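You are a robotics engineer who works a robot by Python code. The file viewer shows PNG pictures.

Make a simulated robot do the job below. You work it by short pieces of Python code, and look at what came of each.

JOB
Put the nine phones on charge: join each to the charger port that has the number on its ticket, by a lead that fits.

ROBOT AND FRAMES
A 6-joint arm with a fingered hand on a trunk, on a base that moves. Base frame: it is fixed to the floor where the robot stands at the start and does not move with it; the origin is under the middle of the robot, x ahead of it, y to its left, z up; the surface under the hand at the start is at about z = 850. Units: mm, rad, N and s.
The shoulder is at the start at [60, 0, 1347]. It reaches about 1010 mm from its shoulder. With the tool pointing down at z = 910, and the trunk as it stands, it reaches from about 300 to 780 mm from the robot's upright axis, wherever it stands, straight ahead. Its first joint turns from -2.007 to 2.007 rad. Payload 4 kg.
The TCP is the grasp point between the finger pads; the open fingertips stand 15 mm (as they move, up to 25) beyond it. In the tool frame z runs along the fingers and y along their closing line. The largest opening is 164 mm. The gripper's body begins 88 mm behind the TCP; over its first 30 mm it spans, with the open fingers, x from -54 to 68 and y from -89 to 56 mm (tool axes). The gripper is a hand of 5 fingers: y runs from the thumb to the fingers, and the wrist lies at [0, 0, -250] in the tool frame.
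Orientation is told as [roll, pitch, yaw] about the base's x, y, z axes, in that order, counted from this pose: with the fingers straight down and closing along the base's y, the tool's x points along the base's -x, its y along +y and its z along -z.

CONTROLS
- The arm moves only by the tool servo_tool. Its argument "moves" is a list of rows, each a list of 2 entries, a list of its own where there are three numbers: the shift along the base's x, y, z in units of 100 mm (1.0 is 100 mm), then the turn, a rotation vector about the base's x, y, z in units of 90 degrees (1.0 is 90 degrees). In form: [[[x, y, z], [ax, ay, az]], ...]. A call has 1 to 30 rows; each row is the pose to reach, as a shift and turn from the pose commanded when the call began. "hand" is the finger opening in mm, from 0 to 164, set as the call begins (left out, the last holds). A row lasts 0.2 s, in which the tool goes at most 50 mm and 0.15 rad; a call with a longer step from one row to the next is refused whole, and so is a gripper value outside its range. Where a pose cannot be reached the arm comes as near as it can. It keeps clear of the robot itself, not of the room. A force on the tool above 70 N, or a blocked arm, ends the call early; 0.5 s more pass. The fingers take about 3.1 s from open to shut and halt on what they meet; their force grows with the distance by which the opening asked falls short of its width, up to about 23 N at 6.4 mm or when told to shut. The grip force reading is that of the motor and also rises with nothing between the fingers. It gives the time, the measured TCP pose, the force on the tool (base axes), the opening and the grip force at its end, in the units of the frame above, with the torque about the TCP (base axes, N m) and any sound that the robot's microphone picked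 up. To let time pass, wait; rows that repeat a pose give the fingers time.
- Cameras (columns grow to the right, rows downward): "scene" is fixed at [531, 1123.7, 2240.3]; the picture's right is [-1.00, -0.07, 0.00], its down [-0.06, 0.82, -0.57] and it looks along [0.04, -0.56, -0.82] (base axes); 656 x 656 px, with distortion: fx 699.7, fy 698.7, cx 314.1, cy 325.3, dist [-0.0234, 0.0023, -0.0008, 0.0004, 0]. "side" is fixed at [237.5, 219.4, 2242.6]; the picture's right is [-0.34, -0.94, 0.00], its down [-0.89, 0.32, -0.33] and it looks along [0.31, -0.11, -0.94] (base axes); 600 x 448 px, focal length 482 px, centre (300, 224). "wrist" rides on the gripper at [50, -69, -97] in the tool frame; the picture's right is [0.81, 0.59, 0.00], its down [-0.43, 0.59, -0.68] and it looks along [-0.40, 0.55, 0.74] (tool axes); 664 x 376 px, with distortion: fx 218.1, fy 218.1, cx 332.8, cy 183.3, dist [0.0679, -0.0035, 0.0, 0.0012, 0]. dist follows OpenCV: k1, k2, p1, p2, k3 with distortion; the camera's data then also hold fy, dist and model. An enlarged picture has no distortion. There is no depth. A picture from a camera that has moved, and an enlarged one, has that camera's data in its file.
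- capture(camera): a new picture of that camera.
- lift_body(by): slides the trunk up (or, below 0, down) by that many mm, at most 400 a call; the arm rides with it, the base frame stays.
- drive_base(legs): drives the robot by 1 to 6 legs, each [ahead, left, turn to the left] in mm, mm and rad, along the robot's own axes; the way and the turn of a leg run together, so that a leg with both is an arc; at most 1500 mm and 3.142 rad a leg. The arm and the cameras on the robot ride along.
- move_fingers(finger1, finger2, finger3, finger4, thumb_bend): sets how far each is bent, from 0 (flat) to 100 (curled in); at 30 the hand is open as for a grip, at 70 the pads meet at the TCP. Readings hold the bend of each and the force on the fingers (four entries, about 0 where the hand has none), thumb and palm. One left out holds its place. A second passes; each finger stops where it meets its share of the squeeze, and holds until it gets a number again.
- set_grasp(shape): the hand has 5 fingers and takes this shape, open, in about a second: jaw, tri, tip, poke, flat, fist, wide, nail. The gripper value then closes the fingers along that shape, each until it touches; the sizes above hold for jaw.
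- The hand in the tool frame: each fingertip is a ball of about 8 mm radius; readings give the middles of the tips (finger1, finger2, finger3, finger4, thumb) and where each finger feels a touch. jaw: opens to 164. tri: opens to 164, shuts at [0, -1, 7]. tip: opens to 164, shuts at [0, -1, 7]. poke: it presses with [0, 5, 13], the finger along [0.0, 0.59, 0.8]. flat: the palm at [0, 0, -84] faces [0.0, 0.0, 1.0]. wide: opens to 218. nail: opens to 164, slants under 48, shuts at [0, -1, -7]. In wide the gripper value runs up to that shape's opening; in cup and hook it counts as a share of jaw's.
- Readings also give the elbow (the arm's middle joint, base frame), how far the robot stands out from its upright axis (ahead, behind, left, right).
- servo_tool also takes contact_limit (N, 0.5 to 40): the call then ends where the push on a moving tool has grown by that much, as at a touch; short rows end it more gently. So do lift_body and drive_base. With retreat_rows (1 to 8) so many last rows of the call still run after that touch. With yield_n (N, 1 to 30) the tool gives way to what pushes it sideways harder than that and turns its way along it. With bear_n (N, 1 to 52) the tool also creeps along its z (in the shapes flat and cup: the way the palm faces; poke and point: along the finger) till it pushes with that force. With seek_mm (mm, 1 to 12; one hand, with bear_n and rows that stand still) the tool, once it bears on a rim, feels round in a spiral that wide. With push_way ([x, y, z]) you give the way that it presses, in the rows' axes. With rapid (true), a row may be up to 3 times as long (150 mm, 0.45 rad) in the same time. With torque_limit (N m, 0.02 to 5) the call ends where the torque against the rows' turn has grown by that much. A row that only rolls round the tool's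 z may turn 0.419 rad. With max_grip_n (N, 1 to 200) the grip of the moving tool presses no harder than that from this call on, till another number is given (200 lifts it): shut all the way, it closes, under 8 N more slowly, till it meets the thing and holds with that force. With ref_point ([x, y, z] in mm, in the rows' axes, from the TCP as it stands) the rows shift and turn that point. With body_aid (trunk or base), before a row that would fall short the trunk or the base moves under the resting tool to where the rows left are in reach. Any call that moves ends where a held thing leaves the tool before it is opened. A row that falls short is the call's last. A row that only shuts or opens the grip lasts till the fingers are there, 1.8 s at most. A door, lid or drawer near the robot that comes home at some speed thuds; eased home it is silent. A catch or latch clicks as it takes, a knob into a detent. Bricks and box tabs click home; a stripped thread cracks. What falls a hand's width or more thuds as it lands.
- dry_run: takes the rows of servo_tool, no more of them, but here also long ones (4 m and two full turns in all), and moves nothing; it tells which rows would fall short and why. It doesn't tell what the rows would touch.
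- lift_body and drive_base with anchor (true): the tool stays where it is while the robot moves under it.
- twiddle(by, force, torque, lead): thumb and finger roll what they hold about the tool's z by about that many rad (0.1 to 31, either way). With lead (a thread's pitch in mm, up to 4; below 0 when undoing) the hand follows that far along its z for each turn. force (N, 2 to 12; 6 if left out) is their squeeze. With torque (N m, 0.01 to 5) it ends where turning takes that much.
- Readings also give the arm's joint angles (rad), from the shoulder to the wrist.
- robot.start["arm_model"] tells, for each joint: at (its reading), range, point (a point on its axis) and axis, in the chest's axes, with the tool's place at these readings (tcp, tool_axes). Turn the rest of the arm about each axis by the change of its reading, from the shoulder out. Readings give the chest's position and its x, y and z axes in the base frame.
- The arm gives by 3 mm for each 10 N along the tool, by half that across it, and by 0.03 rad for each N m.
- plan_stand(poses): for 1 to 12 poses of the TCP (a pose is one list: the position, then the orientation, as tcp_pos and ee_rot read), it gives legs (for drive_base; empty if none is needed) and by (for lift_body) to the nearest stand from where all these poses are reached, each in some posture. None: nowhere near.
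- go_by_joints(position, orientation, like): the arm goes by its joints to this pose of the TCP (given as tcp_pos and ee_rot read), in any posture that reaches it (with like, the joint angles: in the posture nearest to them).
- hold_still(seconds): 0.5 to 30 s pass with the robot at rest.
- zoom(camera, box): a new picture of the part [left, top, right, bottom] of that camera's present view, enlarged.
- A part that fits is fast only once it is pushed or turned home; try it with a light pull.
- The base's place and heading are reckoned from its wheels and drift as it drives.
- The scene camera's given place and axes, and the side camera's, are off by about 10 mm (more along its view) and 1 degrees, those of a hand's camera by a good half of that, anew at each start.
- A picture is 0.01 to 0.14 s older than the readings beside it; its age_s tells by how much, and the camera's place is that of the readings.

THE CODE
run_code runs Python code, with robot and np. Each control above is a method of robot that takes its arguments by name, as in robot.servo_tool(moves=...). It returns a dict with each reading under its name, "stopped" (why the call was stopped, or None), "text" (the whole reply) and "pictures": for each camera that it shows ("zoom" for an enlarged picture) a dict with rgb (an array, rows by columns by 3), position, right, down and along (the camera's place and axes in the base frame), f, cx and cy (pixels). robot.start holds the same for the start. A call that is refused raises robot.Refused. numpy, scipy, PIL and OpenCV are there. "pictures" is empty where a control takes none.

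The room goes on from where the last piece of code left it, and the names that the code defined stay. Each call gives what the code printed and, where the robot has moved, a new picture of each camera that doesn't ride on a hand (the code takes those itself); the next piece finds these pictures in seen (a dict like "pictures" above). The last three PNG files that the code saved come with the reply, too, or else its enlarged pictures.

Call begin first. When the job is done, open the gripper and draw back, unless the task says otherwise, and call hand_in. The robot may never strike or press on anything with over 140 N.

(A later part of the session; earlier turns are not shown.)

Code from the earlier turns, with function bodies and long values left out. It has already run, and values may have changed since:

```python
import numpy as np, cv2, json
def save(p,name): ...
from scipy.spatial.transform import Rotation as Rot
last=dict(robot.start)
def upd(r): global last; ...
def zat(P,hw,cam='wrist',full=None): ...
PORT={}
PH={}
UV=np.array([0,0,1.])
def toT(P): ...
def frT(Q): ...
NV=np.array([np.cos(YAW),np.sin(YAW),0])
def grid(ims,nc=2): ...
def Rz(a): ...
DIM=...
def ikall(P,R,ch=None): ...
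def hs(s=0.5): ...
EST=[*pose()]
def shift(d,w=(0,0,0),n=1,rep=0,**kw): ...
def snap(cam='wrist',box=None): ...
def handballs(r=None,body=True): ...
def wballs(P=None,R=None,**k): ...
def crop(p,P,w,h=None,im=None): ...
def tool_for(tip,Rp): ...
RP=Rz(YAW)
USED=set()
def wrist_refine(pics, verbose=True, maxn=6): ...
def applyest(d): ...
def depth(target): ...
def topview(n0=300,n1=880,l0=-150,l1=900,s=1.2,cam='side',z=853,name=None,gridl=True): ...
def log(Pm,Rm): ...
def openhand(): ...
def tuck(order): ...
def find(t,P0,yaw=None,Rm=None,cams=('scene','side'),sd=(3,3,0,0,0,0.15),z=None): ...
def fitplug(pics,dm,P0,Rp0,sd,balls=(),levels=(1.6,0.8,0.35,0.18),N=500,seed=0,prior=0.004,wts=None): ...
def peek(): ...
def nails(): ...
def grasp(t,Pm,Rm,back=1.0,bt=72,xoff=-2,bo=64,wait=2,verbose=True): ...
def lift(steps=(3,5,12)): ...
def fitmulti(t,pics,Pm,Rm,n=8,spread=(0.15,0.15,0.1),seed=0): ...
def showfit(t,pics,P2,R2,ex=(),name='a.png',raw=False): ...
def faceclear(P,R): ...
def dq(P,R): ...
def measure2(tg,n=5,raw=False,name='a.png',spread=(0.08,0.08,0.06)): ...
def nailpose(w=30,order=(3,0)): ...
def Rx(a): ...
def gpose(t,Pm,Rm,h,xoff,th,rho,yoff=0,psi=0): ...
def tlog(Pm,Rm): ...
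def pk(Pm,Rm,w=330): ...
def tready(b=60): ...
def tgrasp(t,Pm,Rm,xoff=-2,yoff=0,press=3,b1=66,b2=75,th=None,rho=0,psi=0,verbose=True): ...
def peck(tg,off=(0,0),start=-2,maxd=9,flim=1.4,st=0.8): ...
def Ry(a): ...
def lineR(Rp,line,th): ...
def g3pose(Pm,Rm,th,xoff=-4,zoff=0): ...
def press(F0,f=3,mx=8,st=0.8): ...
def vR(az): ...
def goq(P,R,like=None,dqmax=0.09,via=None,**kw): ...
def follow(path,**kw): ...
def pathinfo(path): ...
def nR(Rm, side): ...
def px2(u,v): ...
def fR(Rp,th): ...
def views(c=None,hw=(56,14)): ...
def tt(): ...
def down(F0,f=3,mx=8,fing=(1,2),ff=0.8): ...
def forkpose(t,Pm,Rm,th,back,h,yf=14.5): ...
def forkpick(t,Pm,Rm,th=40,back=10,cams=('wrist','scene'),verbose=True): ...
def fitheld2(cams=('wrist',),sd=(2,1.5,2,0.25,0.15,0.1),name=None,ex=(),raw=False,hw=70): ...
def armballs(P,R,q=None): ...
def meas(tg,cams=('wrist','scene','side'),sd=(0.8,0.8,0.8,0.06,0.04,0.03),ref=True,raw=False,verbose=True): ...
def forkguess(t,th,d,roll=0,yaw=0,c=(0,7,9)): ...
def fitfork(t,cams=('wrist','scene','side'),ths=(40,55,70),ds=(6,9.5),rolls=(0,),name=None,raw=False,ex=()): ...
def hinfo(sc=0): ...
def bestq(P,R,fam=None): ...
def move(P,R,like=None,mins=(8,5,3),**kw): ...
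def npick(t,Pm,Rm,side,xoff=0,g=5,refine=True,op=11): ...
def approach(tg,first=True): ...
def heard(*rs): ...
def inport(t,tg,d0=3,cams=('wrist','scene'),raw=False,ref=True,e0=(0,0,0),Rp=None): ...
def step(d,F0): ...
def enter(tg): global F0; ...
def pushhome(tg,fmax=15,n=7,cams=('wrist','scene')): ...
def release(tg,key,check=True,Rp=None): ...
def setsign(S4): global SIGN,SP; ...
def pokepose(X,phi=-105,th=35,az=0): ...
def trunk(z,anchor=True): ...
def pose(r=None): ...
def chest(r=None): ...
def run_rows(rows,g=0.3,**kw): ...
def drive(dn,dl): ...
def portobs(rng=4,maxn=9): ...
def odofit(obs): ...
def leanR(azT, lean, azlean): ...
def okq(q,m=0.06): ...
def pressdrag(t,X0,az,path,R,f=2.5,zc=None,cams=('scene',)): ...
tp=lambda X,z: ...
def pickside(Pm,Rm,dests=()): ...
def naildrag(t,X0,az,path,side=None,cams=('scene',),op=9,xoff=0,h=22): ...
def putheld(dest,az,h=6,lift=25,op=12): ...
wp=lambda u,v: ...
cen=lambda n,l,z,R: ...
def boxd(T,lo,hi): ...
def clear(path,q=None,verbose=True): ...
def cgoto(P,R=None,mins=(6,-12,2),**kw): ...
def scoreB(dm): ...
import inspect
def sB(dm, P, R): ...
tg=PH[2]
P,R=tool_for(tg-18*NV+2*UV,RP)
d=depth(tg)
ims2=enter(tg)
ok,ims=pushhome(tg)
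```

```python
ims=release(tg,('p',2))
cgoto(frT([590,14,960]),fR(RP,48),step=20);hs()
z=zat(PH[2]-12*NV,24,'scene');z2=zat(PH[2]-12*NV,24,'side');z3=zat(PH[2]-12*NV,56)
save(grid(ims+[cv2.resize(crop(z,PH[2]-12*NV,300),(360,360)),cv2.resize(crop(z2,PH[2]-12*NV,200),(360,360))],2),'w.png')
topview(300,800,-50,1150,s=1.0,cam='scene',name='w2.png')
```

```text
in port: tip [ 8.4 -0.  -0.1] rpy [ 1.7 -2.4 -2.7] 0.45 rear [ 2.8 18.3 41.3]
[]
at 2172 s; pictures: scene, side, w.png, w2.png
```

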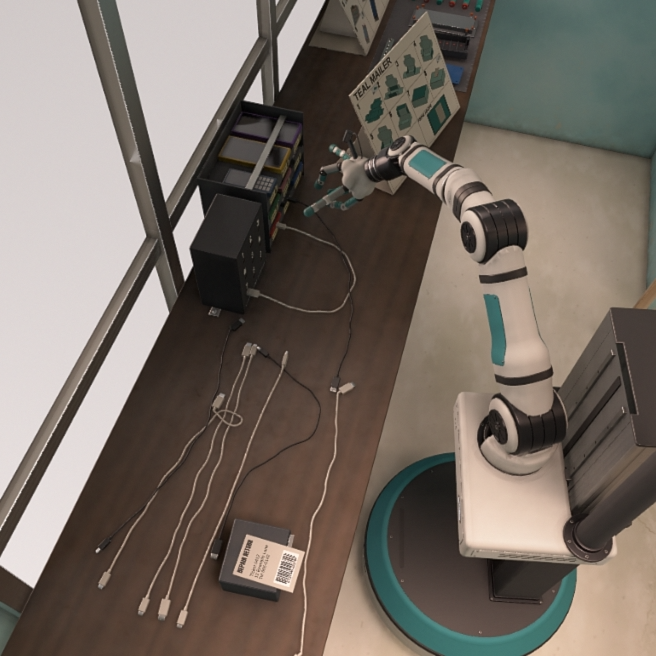

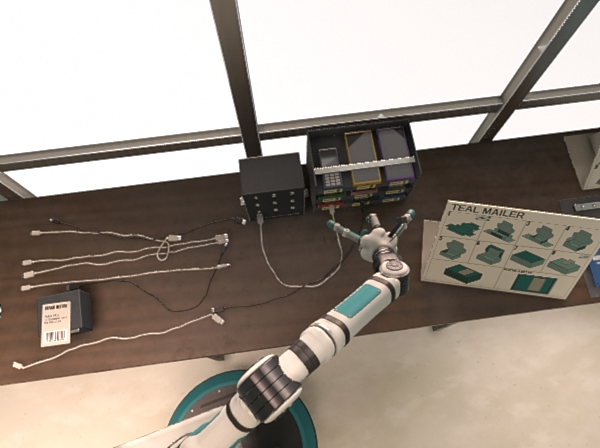

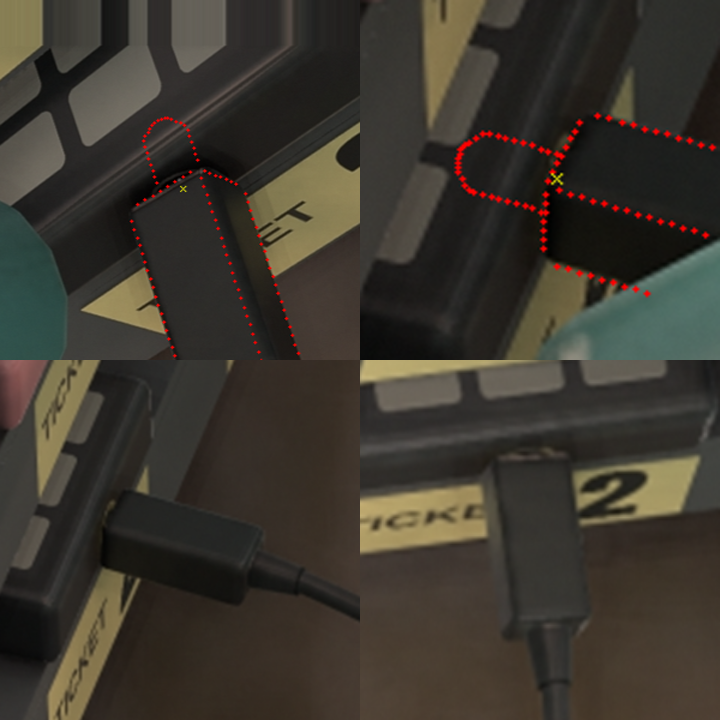

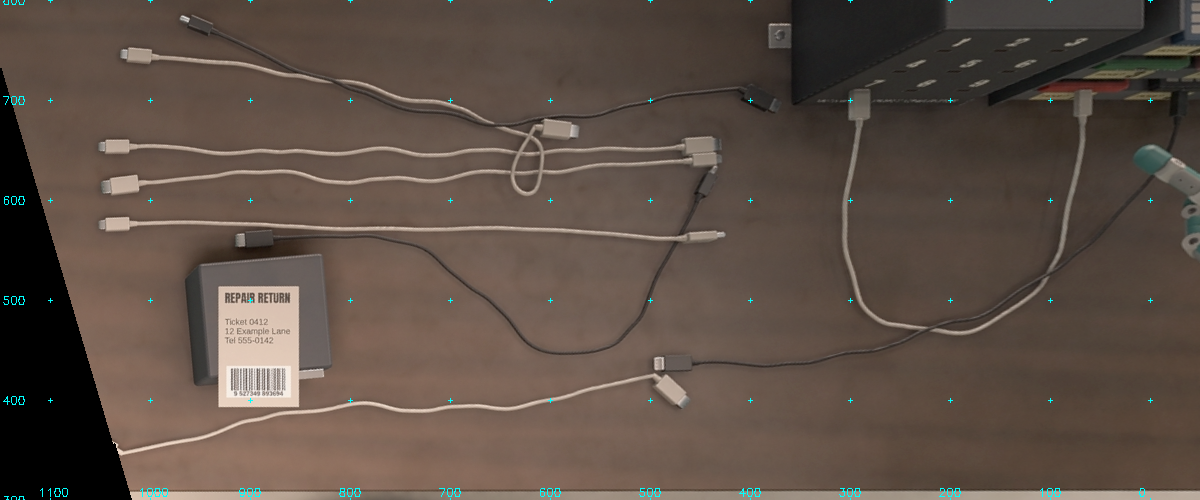

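```python
a=topview(370,730,340,660,s=2.6,cam='scene',name='w.png');b=topview(370,730,340,660,s=2.6,cam='side',name='w2.png')
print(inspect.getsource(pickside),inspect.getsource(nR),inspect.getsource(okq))
```

```text
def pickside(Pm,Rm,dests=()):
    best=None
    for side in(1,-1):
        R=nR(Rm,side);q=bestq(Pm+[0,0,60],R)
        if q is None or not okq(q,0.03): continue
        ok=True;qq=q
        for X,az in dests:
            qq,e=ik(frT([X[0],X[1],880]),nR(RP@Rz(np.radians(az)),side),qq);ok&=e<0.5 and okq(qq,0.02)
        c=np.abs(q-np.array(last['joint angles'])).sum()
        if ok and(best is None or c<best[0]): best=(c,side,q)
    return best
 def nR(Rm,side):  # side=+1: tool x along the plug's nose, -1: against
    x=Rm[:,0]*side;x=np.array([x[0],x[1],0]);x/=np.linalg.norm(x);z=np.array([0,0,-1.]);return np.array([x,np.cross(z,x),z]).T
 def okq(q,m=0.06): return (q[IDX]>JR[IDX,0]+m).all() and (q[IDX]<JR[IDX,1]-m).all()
at 2172 s; pictures: w.png, w2.png
```

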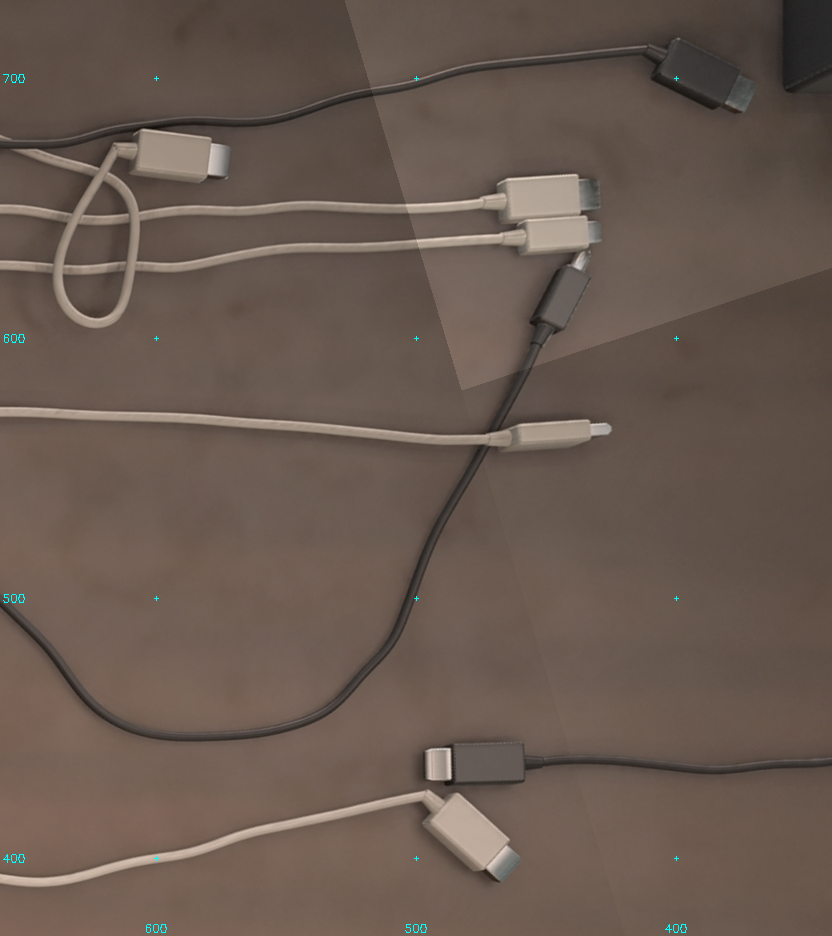

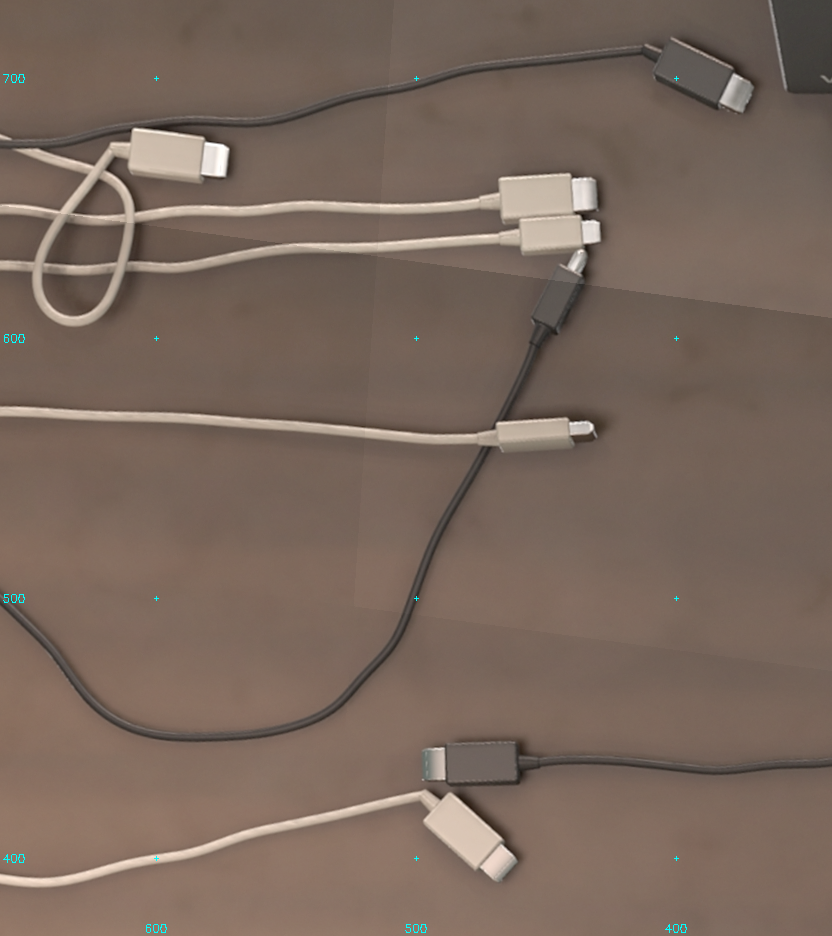

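```python
move(frT([520,250,1000]),fR(RP,40));trunk(1130)
for X,R in [([437,474,860],vR(180)),([365,385,860],vR(180)),([410,481,860],vR(137)),([530,385,860],vR(-90)),([650,274,916],fR(RP,52)),([650,-80,916],fR(RP,52)),([650,-80,1046],fR(RP,52)),([650,324,1030],fR(RP,52)),([520,385,870],fR(RP,36)),([500,750,870],fR(RP@Rz(np.pi/2),36))]:
    print(X,[q.round(2) for q in ikall(frT(X),R)])
save(snap('scene'),'w.png')
```

```text
[437, 474, 860] [array([ 0.4 ,  0.38,  0.  ,  2.25, -0.  ,  0.51, -0.18])]
[365, 385, 860] [array([ 0.69,  0.3 ,  0.  ,  2.38, -0.  ,  0.46, -0.47])]
[410, 481, 860] [array([ 0.4 ,  0.33,  0.  ,  2.34, -0.  ,  0.48,  0.58])]
[530, 385, 860] [array([ 0.54,  0.59,  0.  ,  1.88, -0.  ,  0.67, -1.89])]
[650, 274, 916] [array([ 0.81,  0.63,  0.  ,  1.94, -1.1 , -0.51, -2.49]), array([0.81, 0.63, 0.  , 1.94, 2.04, 0.51, 0.65])]
[650, -80, 916] [array([ 1.22,  1.35,  0.  ,  0.56, -2.16, -0.91, -1.5 ]), array([1.22, 1.35, 0.  , 0.56, 0.99, 0.91, 1.64])]
[650, -80, 1046] [array([ 1.22,  1.18,  0.  ,  0.55, -2.26, -1.02, -1.33]), array([1.22, 1.18, 0.  , 0.55, 0.89, 1.02, 1.81])]
[650, 324, 1030] [array([ 0.72,  0.34,  0.  ,  2.03, -1.38, -0.39, -2.1 ]), array([0.72, 0.34, 0.  , 2.03, 1.76, 0.39, 1.04])]
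[520, 385, 870] [array([ 0.68,  0.43,  0.  ,  2.34, -0.92, -0.33, -2.63]), array([0.68, 0.43, 0.  , 2.34, 2.22, 0.33, 0.51])]
[500, 750, 870] [array([ 0.1 ,  0.57,  0.  ,  2.05, -2.09, -0.74, -2.33]), array([0.1 , 0.57, 0.  , 2.05, 1.05, 0.74, 0.81])]
at 2176 s; pictures: scene, side, w.png
```

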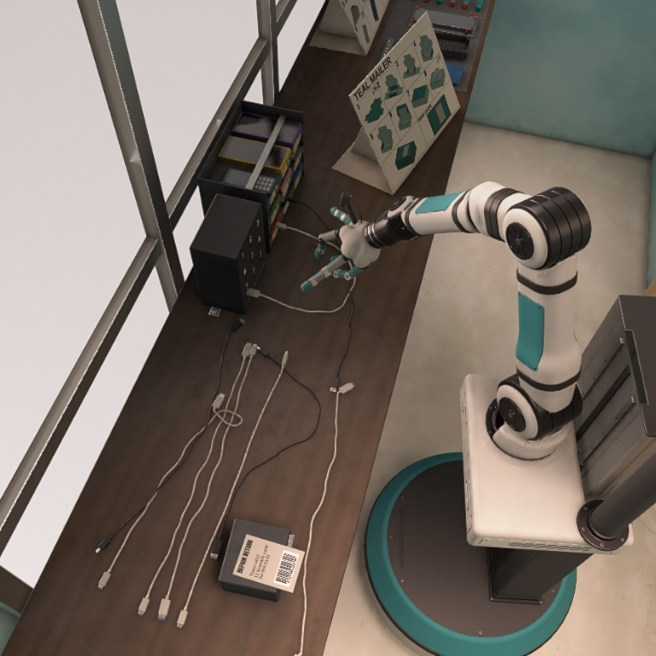

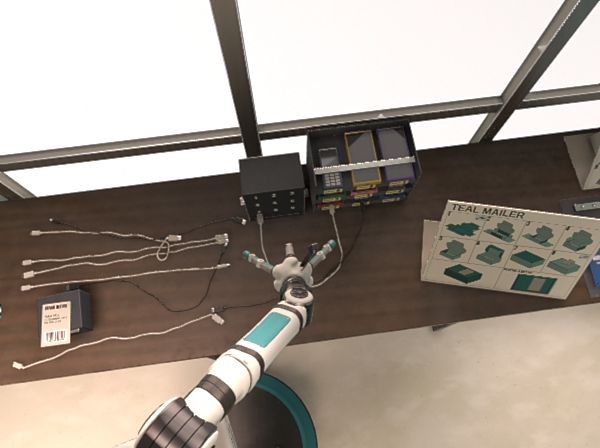

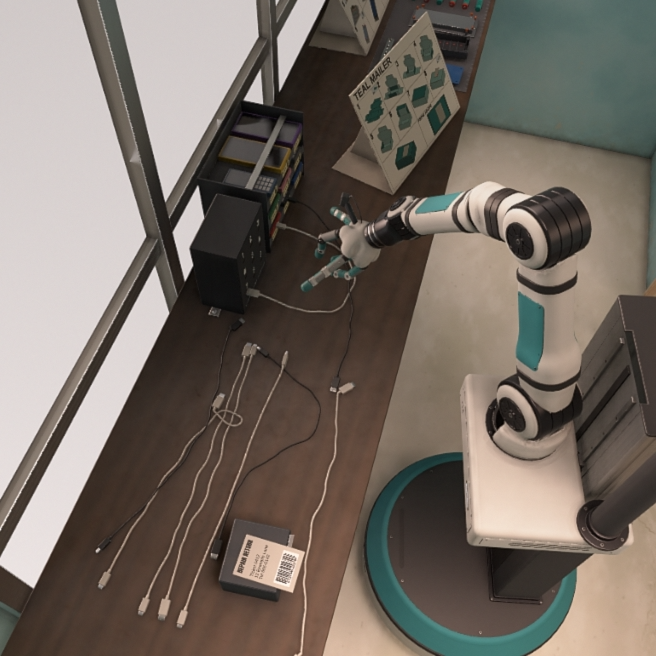

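```python
c,Rp=naildrag('A',(437,474),90,[((400,440),100),((372,395),105)],cams=('scene','side'),op=8,xoff=-7)
hs();topview(300,730,100,660,s=1.6,cam='scene',name='w.png')
```

```text
find A [437.06 474.2  854.  ] [ 0.   0.  94.2] 0.36
find A [434.21 473.26 854.  ] [ 0.   0.  91.2] 0.49
down [432.48 465.36 857.03] [0.0, 0.0, 10.3, 0.1, 0.0, 0.1]
held 13.3 [0.1, 2.5, 2.0, 0.0, 4.4, 0.1] None
at 2202 s; pictures: scene, side, w.png
```

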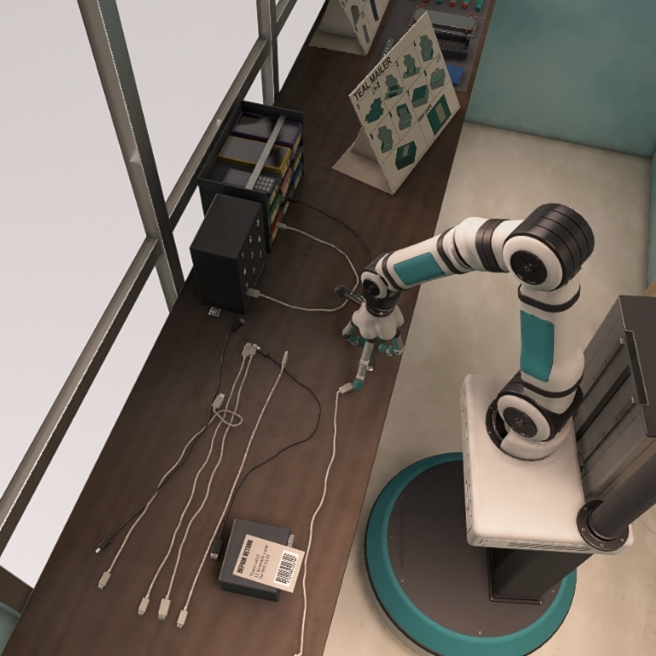

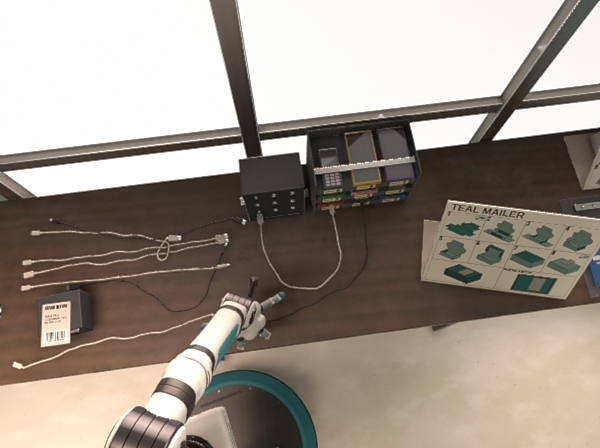

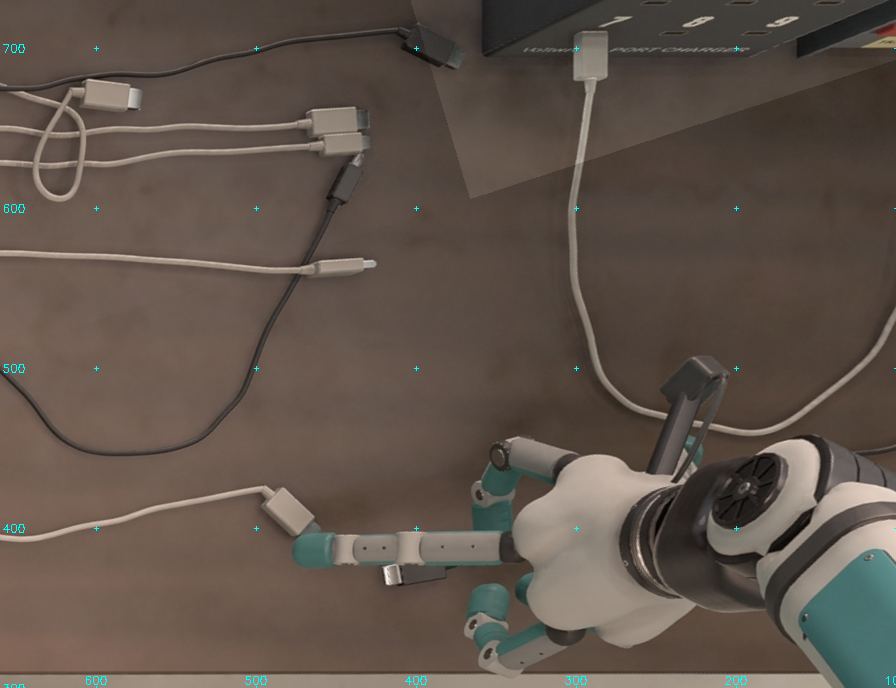

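```python
c,Rp=naildrag('A',(410,481),-133,[((450,420),-100),((515,260),-80),((530,170),-70),((520,200),-30),((515,240),0)],cams=('scene',),op=9,h=32)
hs();move(frT([480,240,980]),fR(RP,30));hs()
topview(300,730,50,900,s=1.2,cam='scene',name='w.png')
```

```text
find A [410.07 480.92 854.  ] [   0.    0. -133.] 0.5
find A [407.34 479.56 854.  ] [   0.     0.  -133.9] 0.53
down [408.56 478.57 849.1 ] [0.0, 0.6, 1.7, 0.0, 2.4, 0.0]
held 16.9 [0.1, 1.6, 2.3, 0.0, 4.0, 0.0] None
at 2247 s; pictures: scene, side, w.png
```

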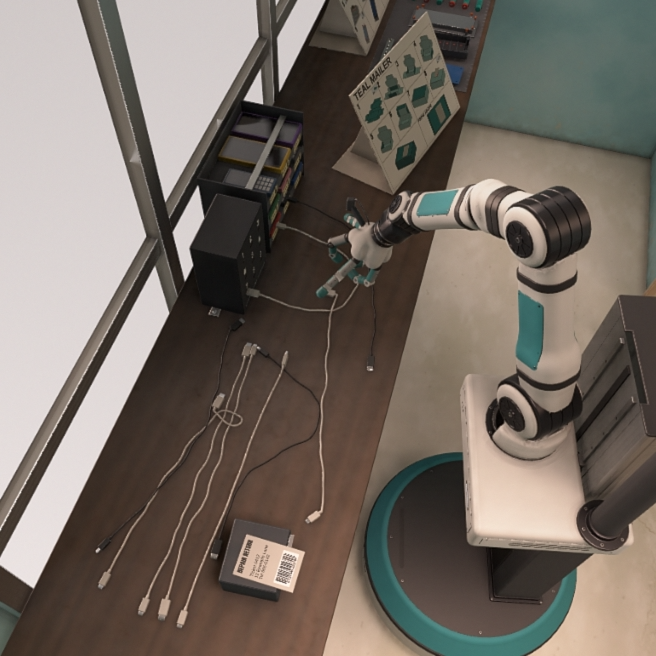

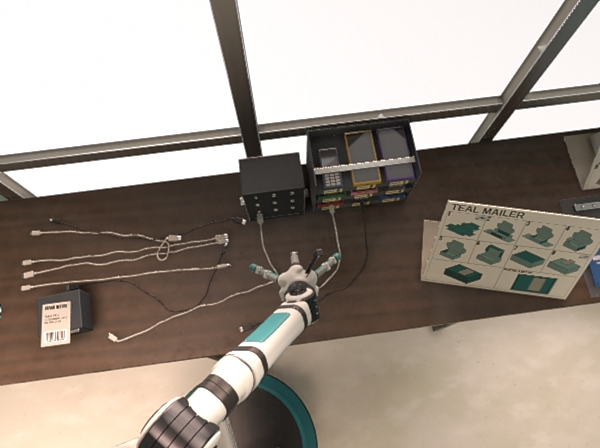

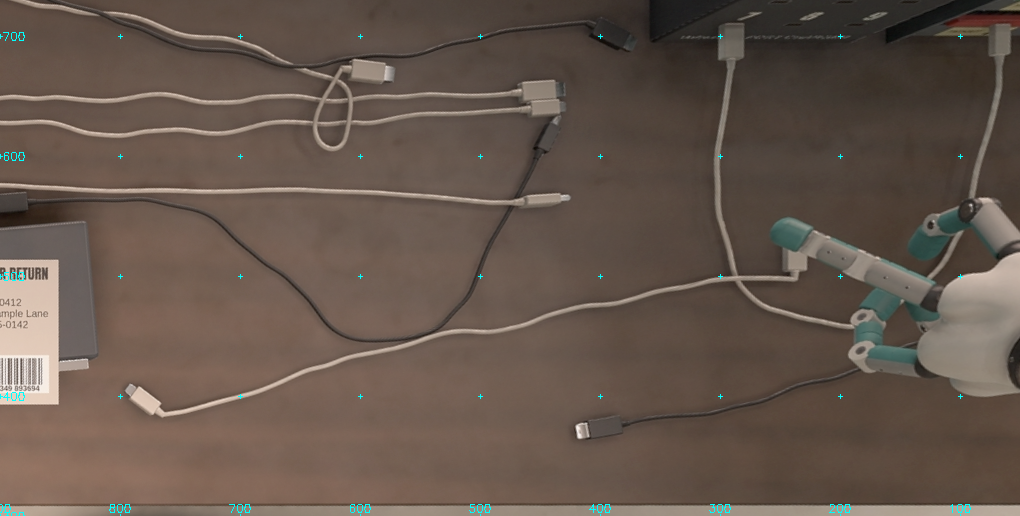

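```python
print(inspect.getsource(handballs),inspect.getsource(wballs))
upd(robot.set_grasp(shape='tri'));shift([0,0,0],rep=2,hand=6,max_grip_n=5);tt()
ALL={('c',k):v for k,v in PORT.items()};ALL.update({('p',k):v for k,v in PH.items()})
for th in (45,55):
  print('theta',th)
  for key,X in ALL.items():
    if key in USED: continue
    t='A' if key[0]=='c' else 'C';R=fR(RP,th);P=X-NV*(DIM[t]['L']-3)-R@np.array([0,8,16.]) 
    B=wballs(P,R);C=np.array([c for c,r in B]);rr=np.array([r for c,r in B]);o=[]
    for k2,Y in ALL.items():
        if k2==key: continue
        L=36 if k2[0]=='c' else 32
        S=np.array([Y-NV*x for x in np.linspace(2,L,8)]);sr=np.array([7]*6+[4,3])
        d=(np.linalg.norm(C[:,None]-S[None],axis=2)-rr[:,None]-sr[None]).min()
        if d<14: o.append(f'{k2[0]}{k2[1]}:{d:.0f}')
    print(' ',key,o)
save(snap('scene'),'w.png')
```

```text
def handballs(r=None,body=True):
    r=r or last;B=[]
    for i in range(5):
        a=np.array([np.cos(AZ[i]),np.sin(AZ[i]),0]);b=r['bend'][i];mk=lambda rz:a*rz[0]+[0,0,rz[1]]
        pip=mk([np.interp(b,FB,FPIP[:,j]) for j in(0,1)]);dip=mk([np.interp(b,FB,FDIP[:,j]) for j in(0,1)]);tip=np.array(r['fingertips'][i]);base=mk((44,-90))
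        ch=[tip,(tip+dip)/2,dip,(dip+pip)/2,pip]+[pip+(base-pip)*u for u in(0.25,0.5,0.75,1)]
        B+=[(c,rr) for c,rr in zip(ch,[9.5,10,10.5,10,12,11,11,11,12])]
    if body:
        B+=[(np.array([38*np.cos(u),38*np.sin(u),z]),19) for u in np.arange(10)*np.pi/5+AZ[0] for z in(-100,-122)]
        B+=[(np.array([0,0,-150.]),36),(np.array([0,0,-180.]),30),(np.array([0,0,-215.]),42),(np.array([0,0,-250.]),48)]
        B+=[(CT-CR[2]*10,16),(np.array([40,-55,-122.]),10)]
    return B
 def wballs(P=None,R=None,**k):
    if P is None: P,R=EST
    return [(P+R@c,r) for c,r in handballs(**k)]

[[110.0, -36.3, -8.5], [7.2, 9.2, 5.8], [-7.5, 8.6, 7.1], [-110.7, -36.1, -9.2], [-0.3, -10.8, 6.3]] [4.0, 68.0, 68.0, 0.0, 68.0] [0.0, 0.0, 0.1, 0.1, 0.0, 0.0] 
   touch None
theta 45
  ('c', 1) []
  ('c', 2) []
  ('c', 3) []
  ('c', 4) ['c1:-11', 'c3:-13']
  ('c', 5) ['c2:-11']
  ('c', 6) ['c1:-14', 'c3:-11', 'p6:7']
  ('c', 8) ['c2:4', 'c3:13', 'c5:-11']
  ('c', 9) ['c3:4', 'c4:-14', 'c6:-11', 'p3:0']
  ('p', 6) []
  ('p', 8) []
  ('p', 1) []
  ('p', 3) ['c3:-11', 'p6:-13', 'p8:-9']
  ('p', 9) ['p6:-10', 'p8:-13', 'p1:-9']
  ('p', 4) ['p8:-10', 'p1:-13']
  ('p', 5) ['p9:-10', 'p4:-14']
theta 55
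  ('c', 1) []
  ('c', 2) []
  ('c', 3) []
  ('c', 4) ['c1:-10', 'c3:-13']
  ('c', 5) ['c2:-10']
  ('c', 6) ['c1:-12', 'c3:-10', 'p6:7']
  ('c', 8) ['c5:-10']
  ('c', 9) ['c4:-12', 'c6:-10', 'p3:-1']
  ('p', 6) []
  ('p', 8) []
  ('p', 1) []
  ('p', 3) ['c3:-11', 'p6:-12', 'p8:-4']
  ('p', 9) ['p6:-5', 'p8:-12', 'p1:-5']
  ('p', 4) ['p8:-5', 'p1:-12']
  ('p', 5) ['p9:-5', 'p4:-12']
at 2252 s; pictures: scene, side, w.png
```

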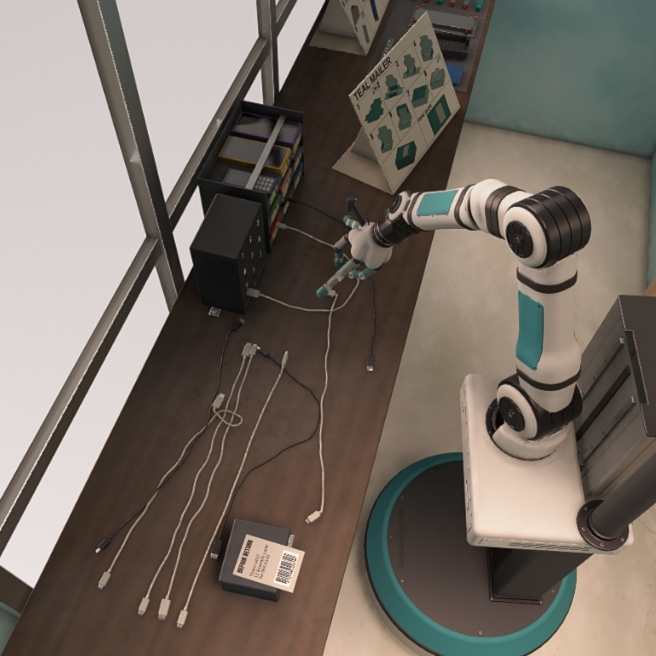

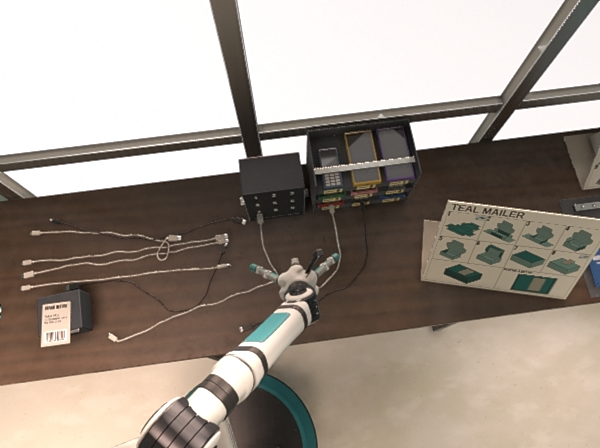

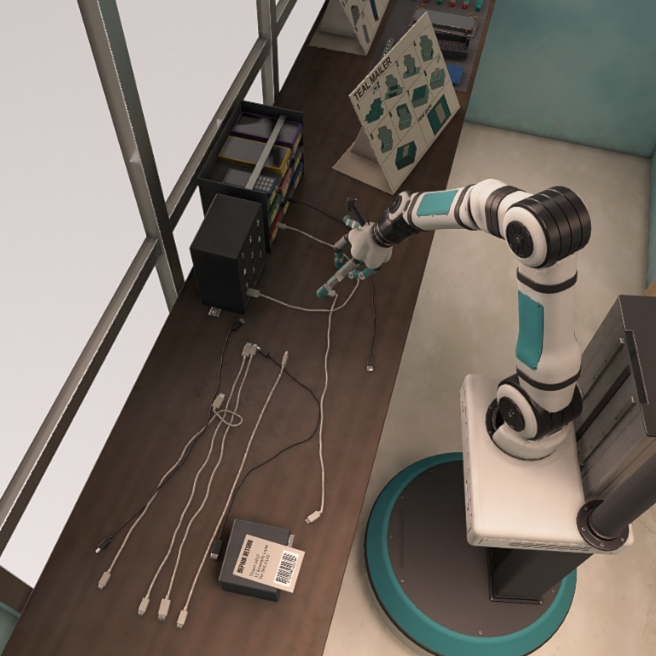

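```python
move(frT([450,120,1060]),fR(RP,30));hs()
ims=[]
for X in ([395,775,854],[505,245,854],[372,390,854],[577,1030,854]):
    for cam in('scene','side'):
        try:
            z=zat(frT(X),24,cam);ims.append(cv2.resize(crop(z,frT(X),330 if cam=='scene' else 260),(330,330),interpolation=cv2.INTER_CUBIC))
        except Exception as e: print(e);ims.append(np.zeros((330,330,3),np.uint8))
save(grid(ims,4),'w.png')
```

```text
at 2255 s; pictures: scene, side, w.png
```

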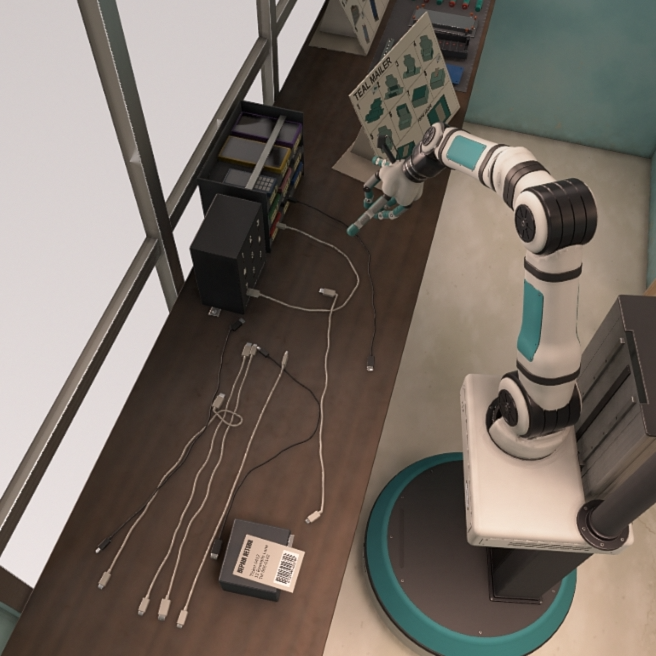

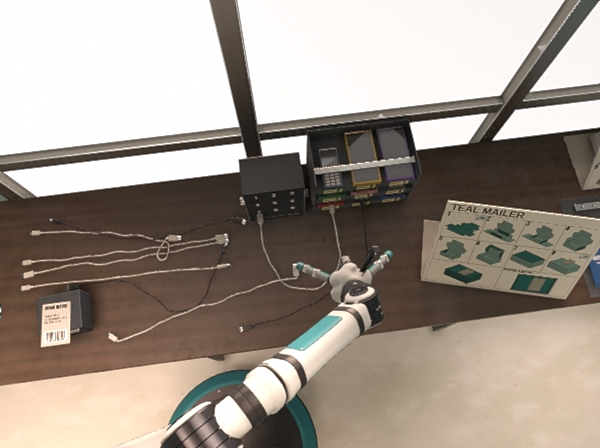

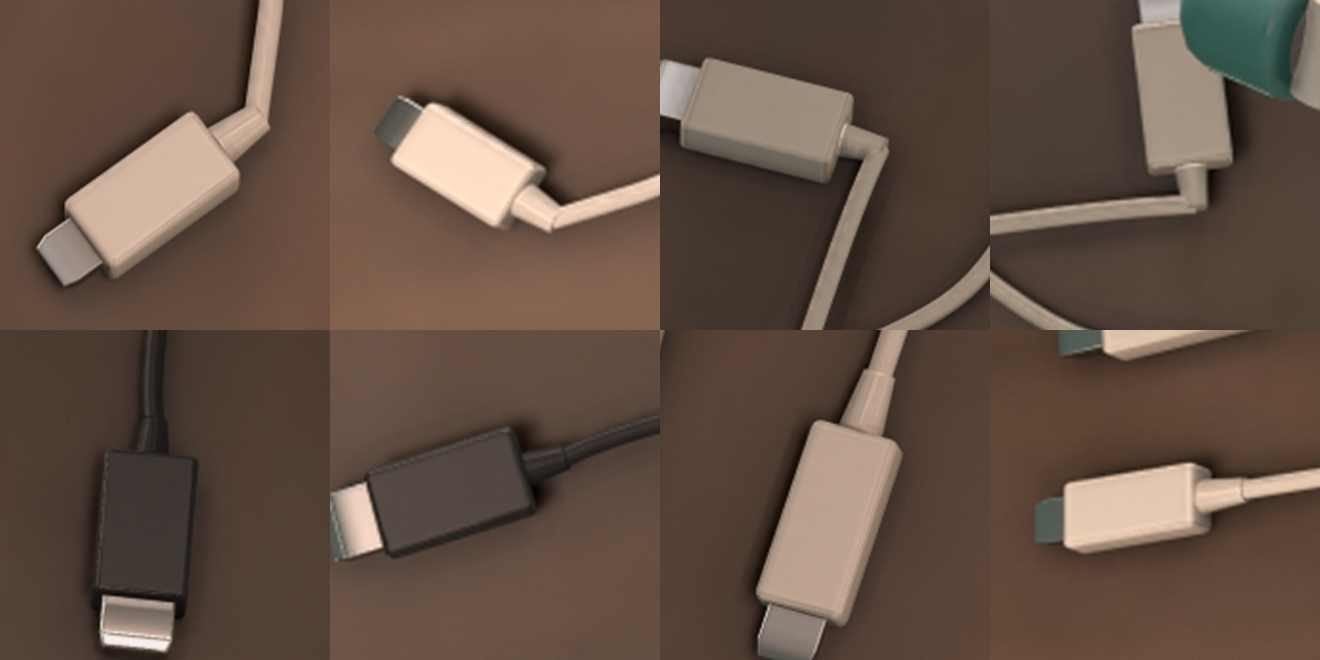

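```python
def mv(P,R,like=None,**kw):
    q=like if like is not None else bestq(P,R)
    for k in range(4):
        r=move(P,R,like=q,**kw)
        if r['stopped'] or np.linalg.norm(EST[0]-P)<5 and Rot.from_matrix(EST[1]@R.T).magnitude()<0.04: break
    return r
c,Rp=naildrag('A',(515,240),0,[((512,228),-45),((505,205),-82)],cams=('scene',),op=9,h=14)
hs();upd(robot.set_grasp(shape='tri'))
P,R=forkpose('A',c,Rp,38,10,70);print([q.round(2) for q in ikall(P,R)]);mv(P,R);hs()
Pm,Rm,ims=find('A',c,Rm=Rp,cams=('wrist','side'),sd=(4,4,0,0,0,0.15))
save(grid(ims,2),'w2.png')
topview(300,730,50,900,s=1.2,cam='side',name='w.png')
```

```text
find A [517.51 238.62 854.  ] [ 0.   0.  -0.6] 0.52
find A [514.27 236.48 854.  ] [ 0.   0.  -0.7] 0.56
down [513.97 235.12 848.9 ] [0.0, 1.5, 0.5, 0.0, 1.4, 0.1]
held 17.1 [0.0, 1.8, 2.0, 0.0, 3.9, 0.0] None
[array([ 0.6 ,  0.46,  0.  ,  2.03, -1.15,  0.63, -1.13]), array([ 0.6 ,  0.46,  0.  ,  2.03,  1.99, -0.63,  2.01])]
find A [507.3  200.85 854.  ] [  0.   0. -92.] 0.44
at 2294 s; pictures: scene, side, w2.png, w.png
```

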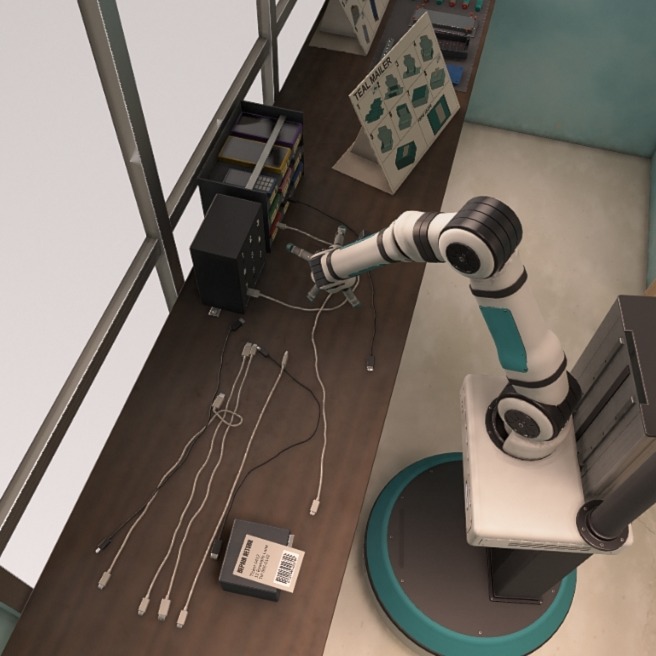

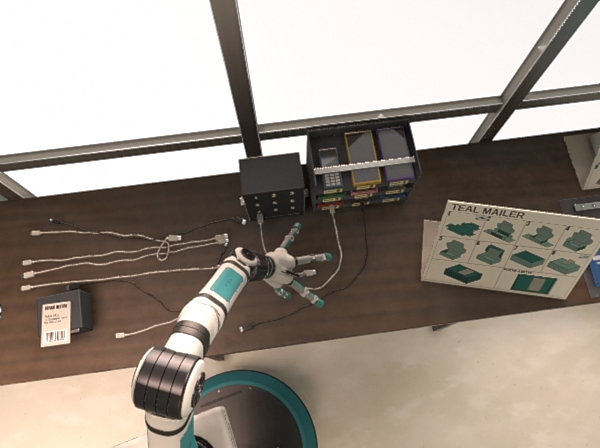

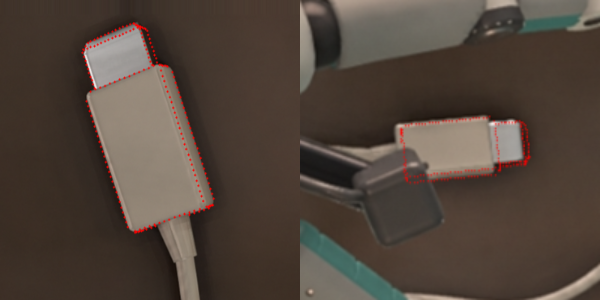

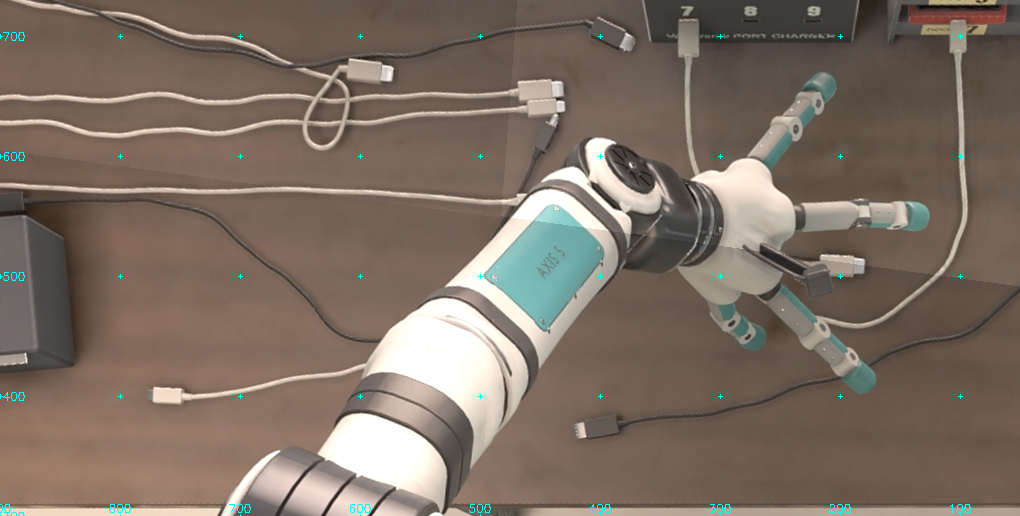

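```python
print(np.round(last['joint angles'],2))
Pm,Rm=forkpick('A',Pm,Rm,th=38,cams=('wrist',),verbose=False)
shift([0,0,25],n=4,rep=1);hs();tt()
P,R=frT([535,235,900]),fR(RP,42)
for q in ikall(P,R):
    pa=goq(P,R,like=q,plan=True);print(q.round(2));pathinfo(pa);clear(pa[::2]+pa[-1:])
ims=fitfork('A',cams=('wrist','side'),ths=(40,52),ds=(6,9))
save(grid(ims,2),'w.png')
```

```text
[ 0.6   0.46  0.    2.03 -1.15  0.63 -1.13]
find A [507.67 201.52 854.  ] [  0.    0.  -92.5] 0.58
b [68.0, 68.0, 68.0] f [1.6, 2.4, 0.0] tips [[-19.6, -7.3, 3.7], [-19.7, 7.1, 3.5], [-3.5, -0.3, 16.4]] touch [[-19.0, -4.4, -1.4], [-20.5, 4.2, -3.5], None] F [-0.7  0.3  2.5]
[[112.9, -36.2, -11.3], [7.1, 8.9, 7.1], [-6.9, 9.3, 6.9], [-110.5, -36.7, -8.7], [0.5, -11.0, 6.9]] [0.0, 68.0, 69.0, 0.0, 68.0] [0.0, 1.5, 1.7, 0.0, 0.0, 0.1] 
   touch [None, [2.5, 11.6, 13.7], [-2.3, 9.9, 13.7], None, None]
[ 0.99  0.52  0.    2.09 -1.49 -0.49 -2.29]
15 n 514.0 544.0 l 201.0 235.0 z 875.0 900.0
clear sign/table/faces [225.   5.  41.] q [ 0.99  0.52  0.    2.09 -1.49 -0.49 -2.29]
[0.99 0.52 0.   2.09 1.65 0.49 0.85]
46 n 448.0 535.0 l 222.0 332.0 z 839.0 900.0
clear sign/table/faces [259. -29.  67.] q [0.99 0.52 0.   2.09 1.65 0.49 0.85]
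[0.46, 0.44, 0.44, 0.42]
held [ 2.5 -8.9 20.1] rear [ 2.6  2.  11.3] theta 38.8 rel rpy [10.9  0.   0.5] world [ 10.9   0.5 -91.8] 0.43
at 2314 s; pictures: scene, side, w.png
```

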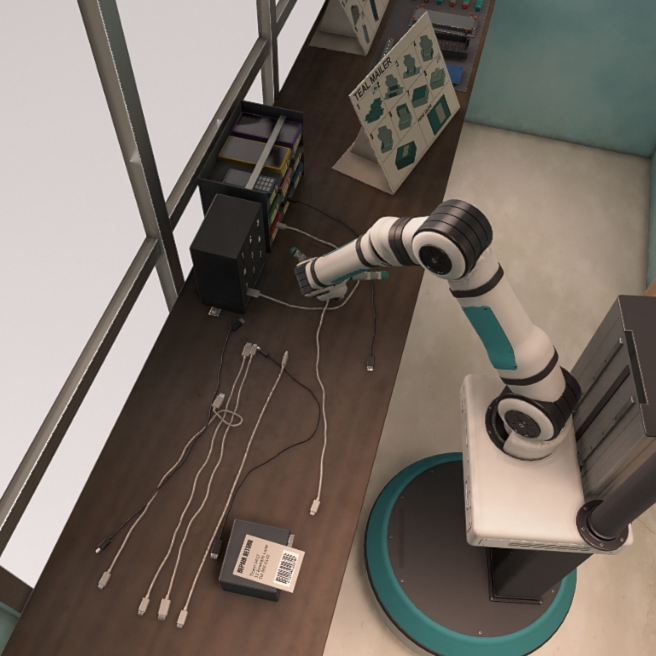

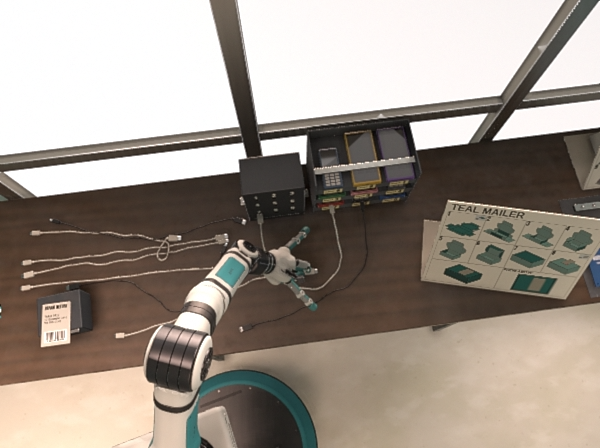

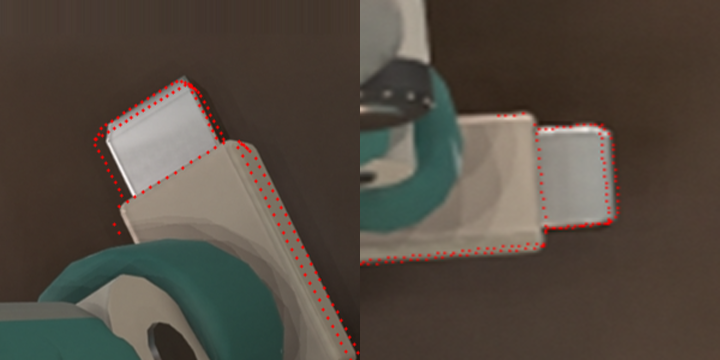

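```python
shift([0,0,8],n=2,rep=0)
r=mv(frT([545,225,905]),fR(RP,42),like=np.array([0.99,0.52,0,2.09,-1.49,-0.49,-2.29]),dqmax=0.05);hs(0.8);tt();print(np.round(last['joint angles'],2),toT(EST[0]))
applyest(wrist_refine(None,True))
ims=fitfork('A',cams=('wrist','scene','side'),ths=(35,48),ds=(6,9))
save(grid(ims,3),'w.png');topview(300,730,50,900,s=1.2,cam='scene',name='w2.png')
```

```text
[[112.4, -35.8, -11.2], [6.8, 9.4, 6.7], [-7.0, 8.6, 7.1], [-110.5, -36.7, -8.7], [0.5, -11.0, 6.9]] [0.0, 68.0, 68.0, 0.0, 68.0] [0.1, 0.0, 0.0, 0.1, 0.0, 0.0] 
   touch None
[ 1.    0.54  0.    2.05 -1.54 -0.49 -2.23] [545.56 224.72 904.84]
ports [('c', 8)] corr [ 0.45 -0.62  0.15] [ 0.  -0.3 -1.3] res [ 0. -0.]
[0.07, 0.06, 0.05, 0.05]
held [ -1.6 -11.7  22.8] rear [-0.5 -0.8 14.1] theta 38.9 rel rpy [47.9 -0.   4.4] world [47.6 -3.1  4.4] 0.07
at 2322 s; pictures: scene, side, w.png, w2.png
```

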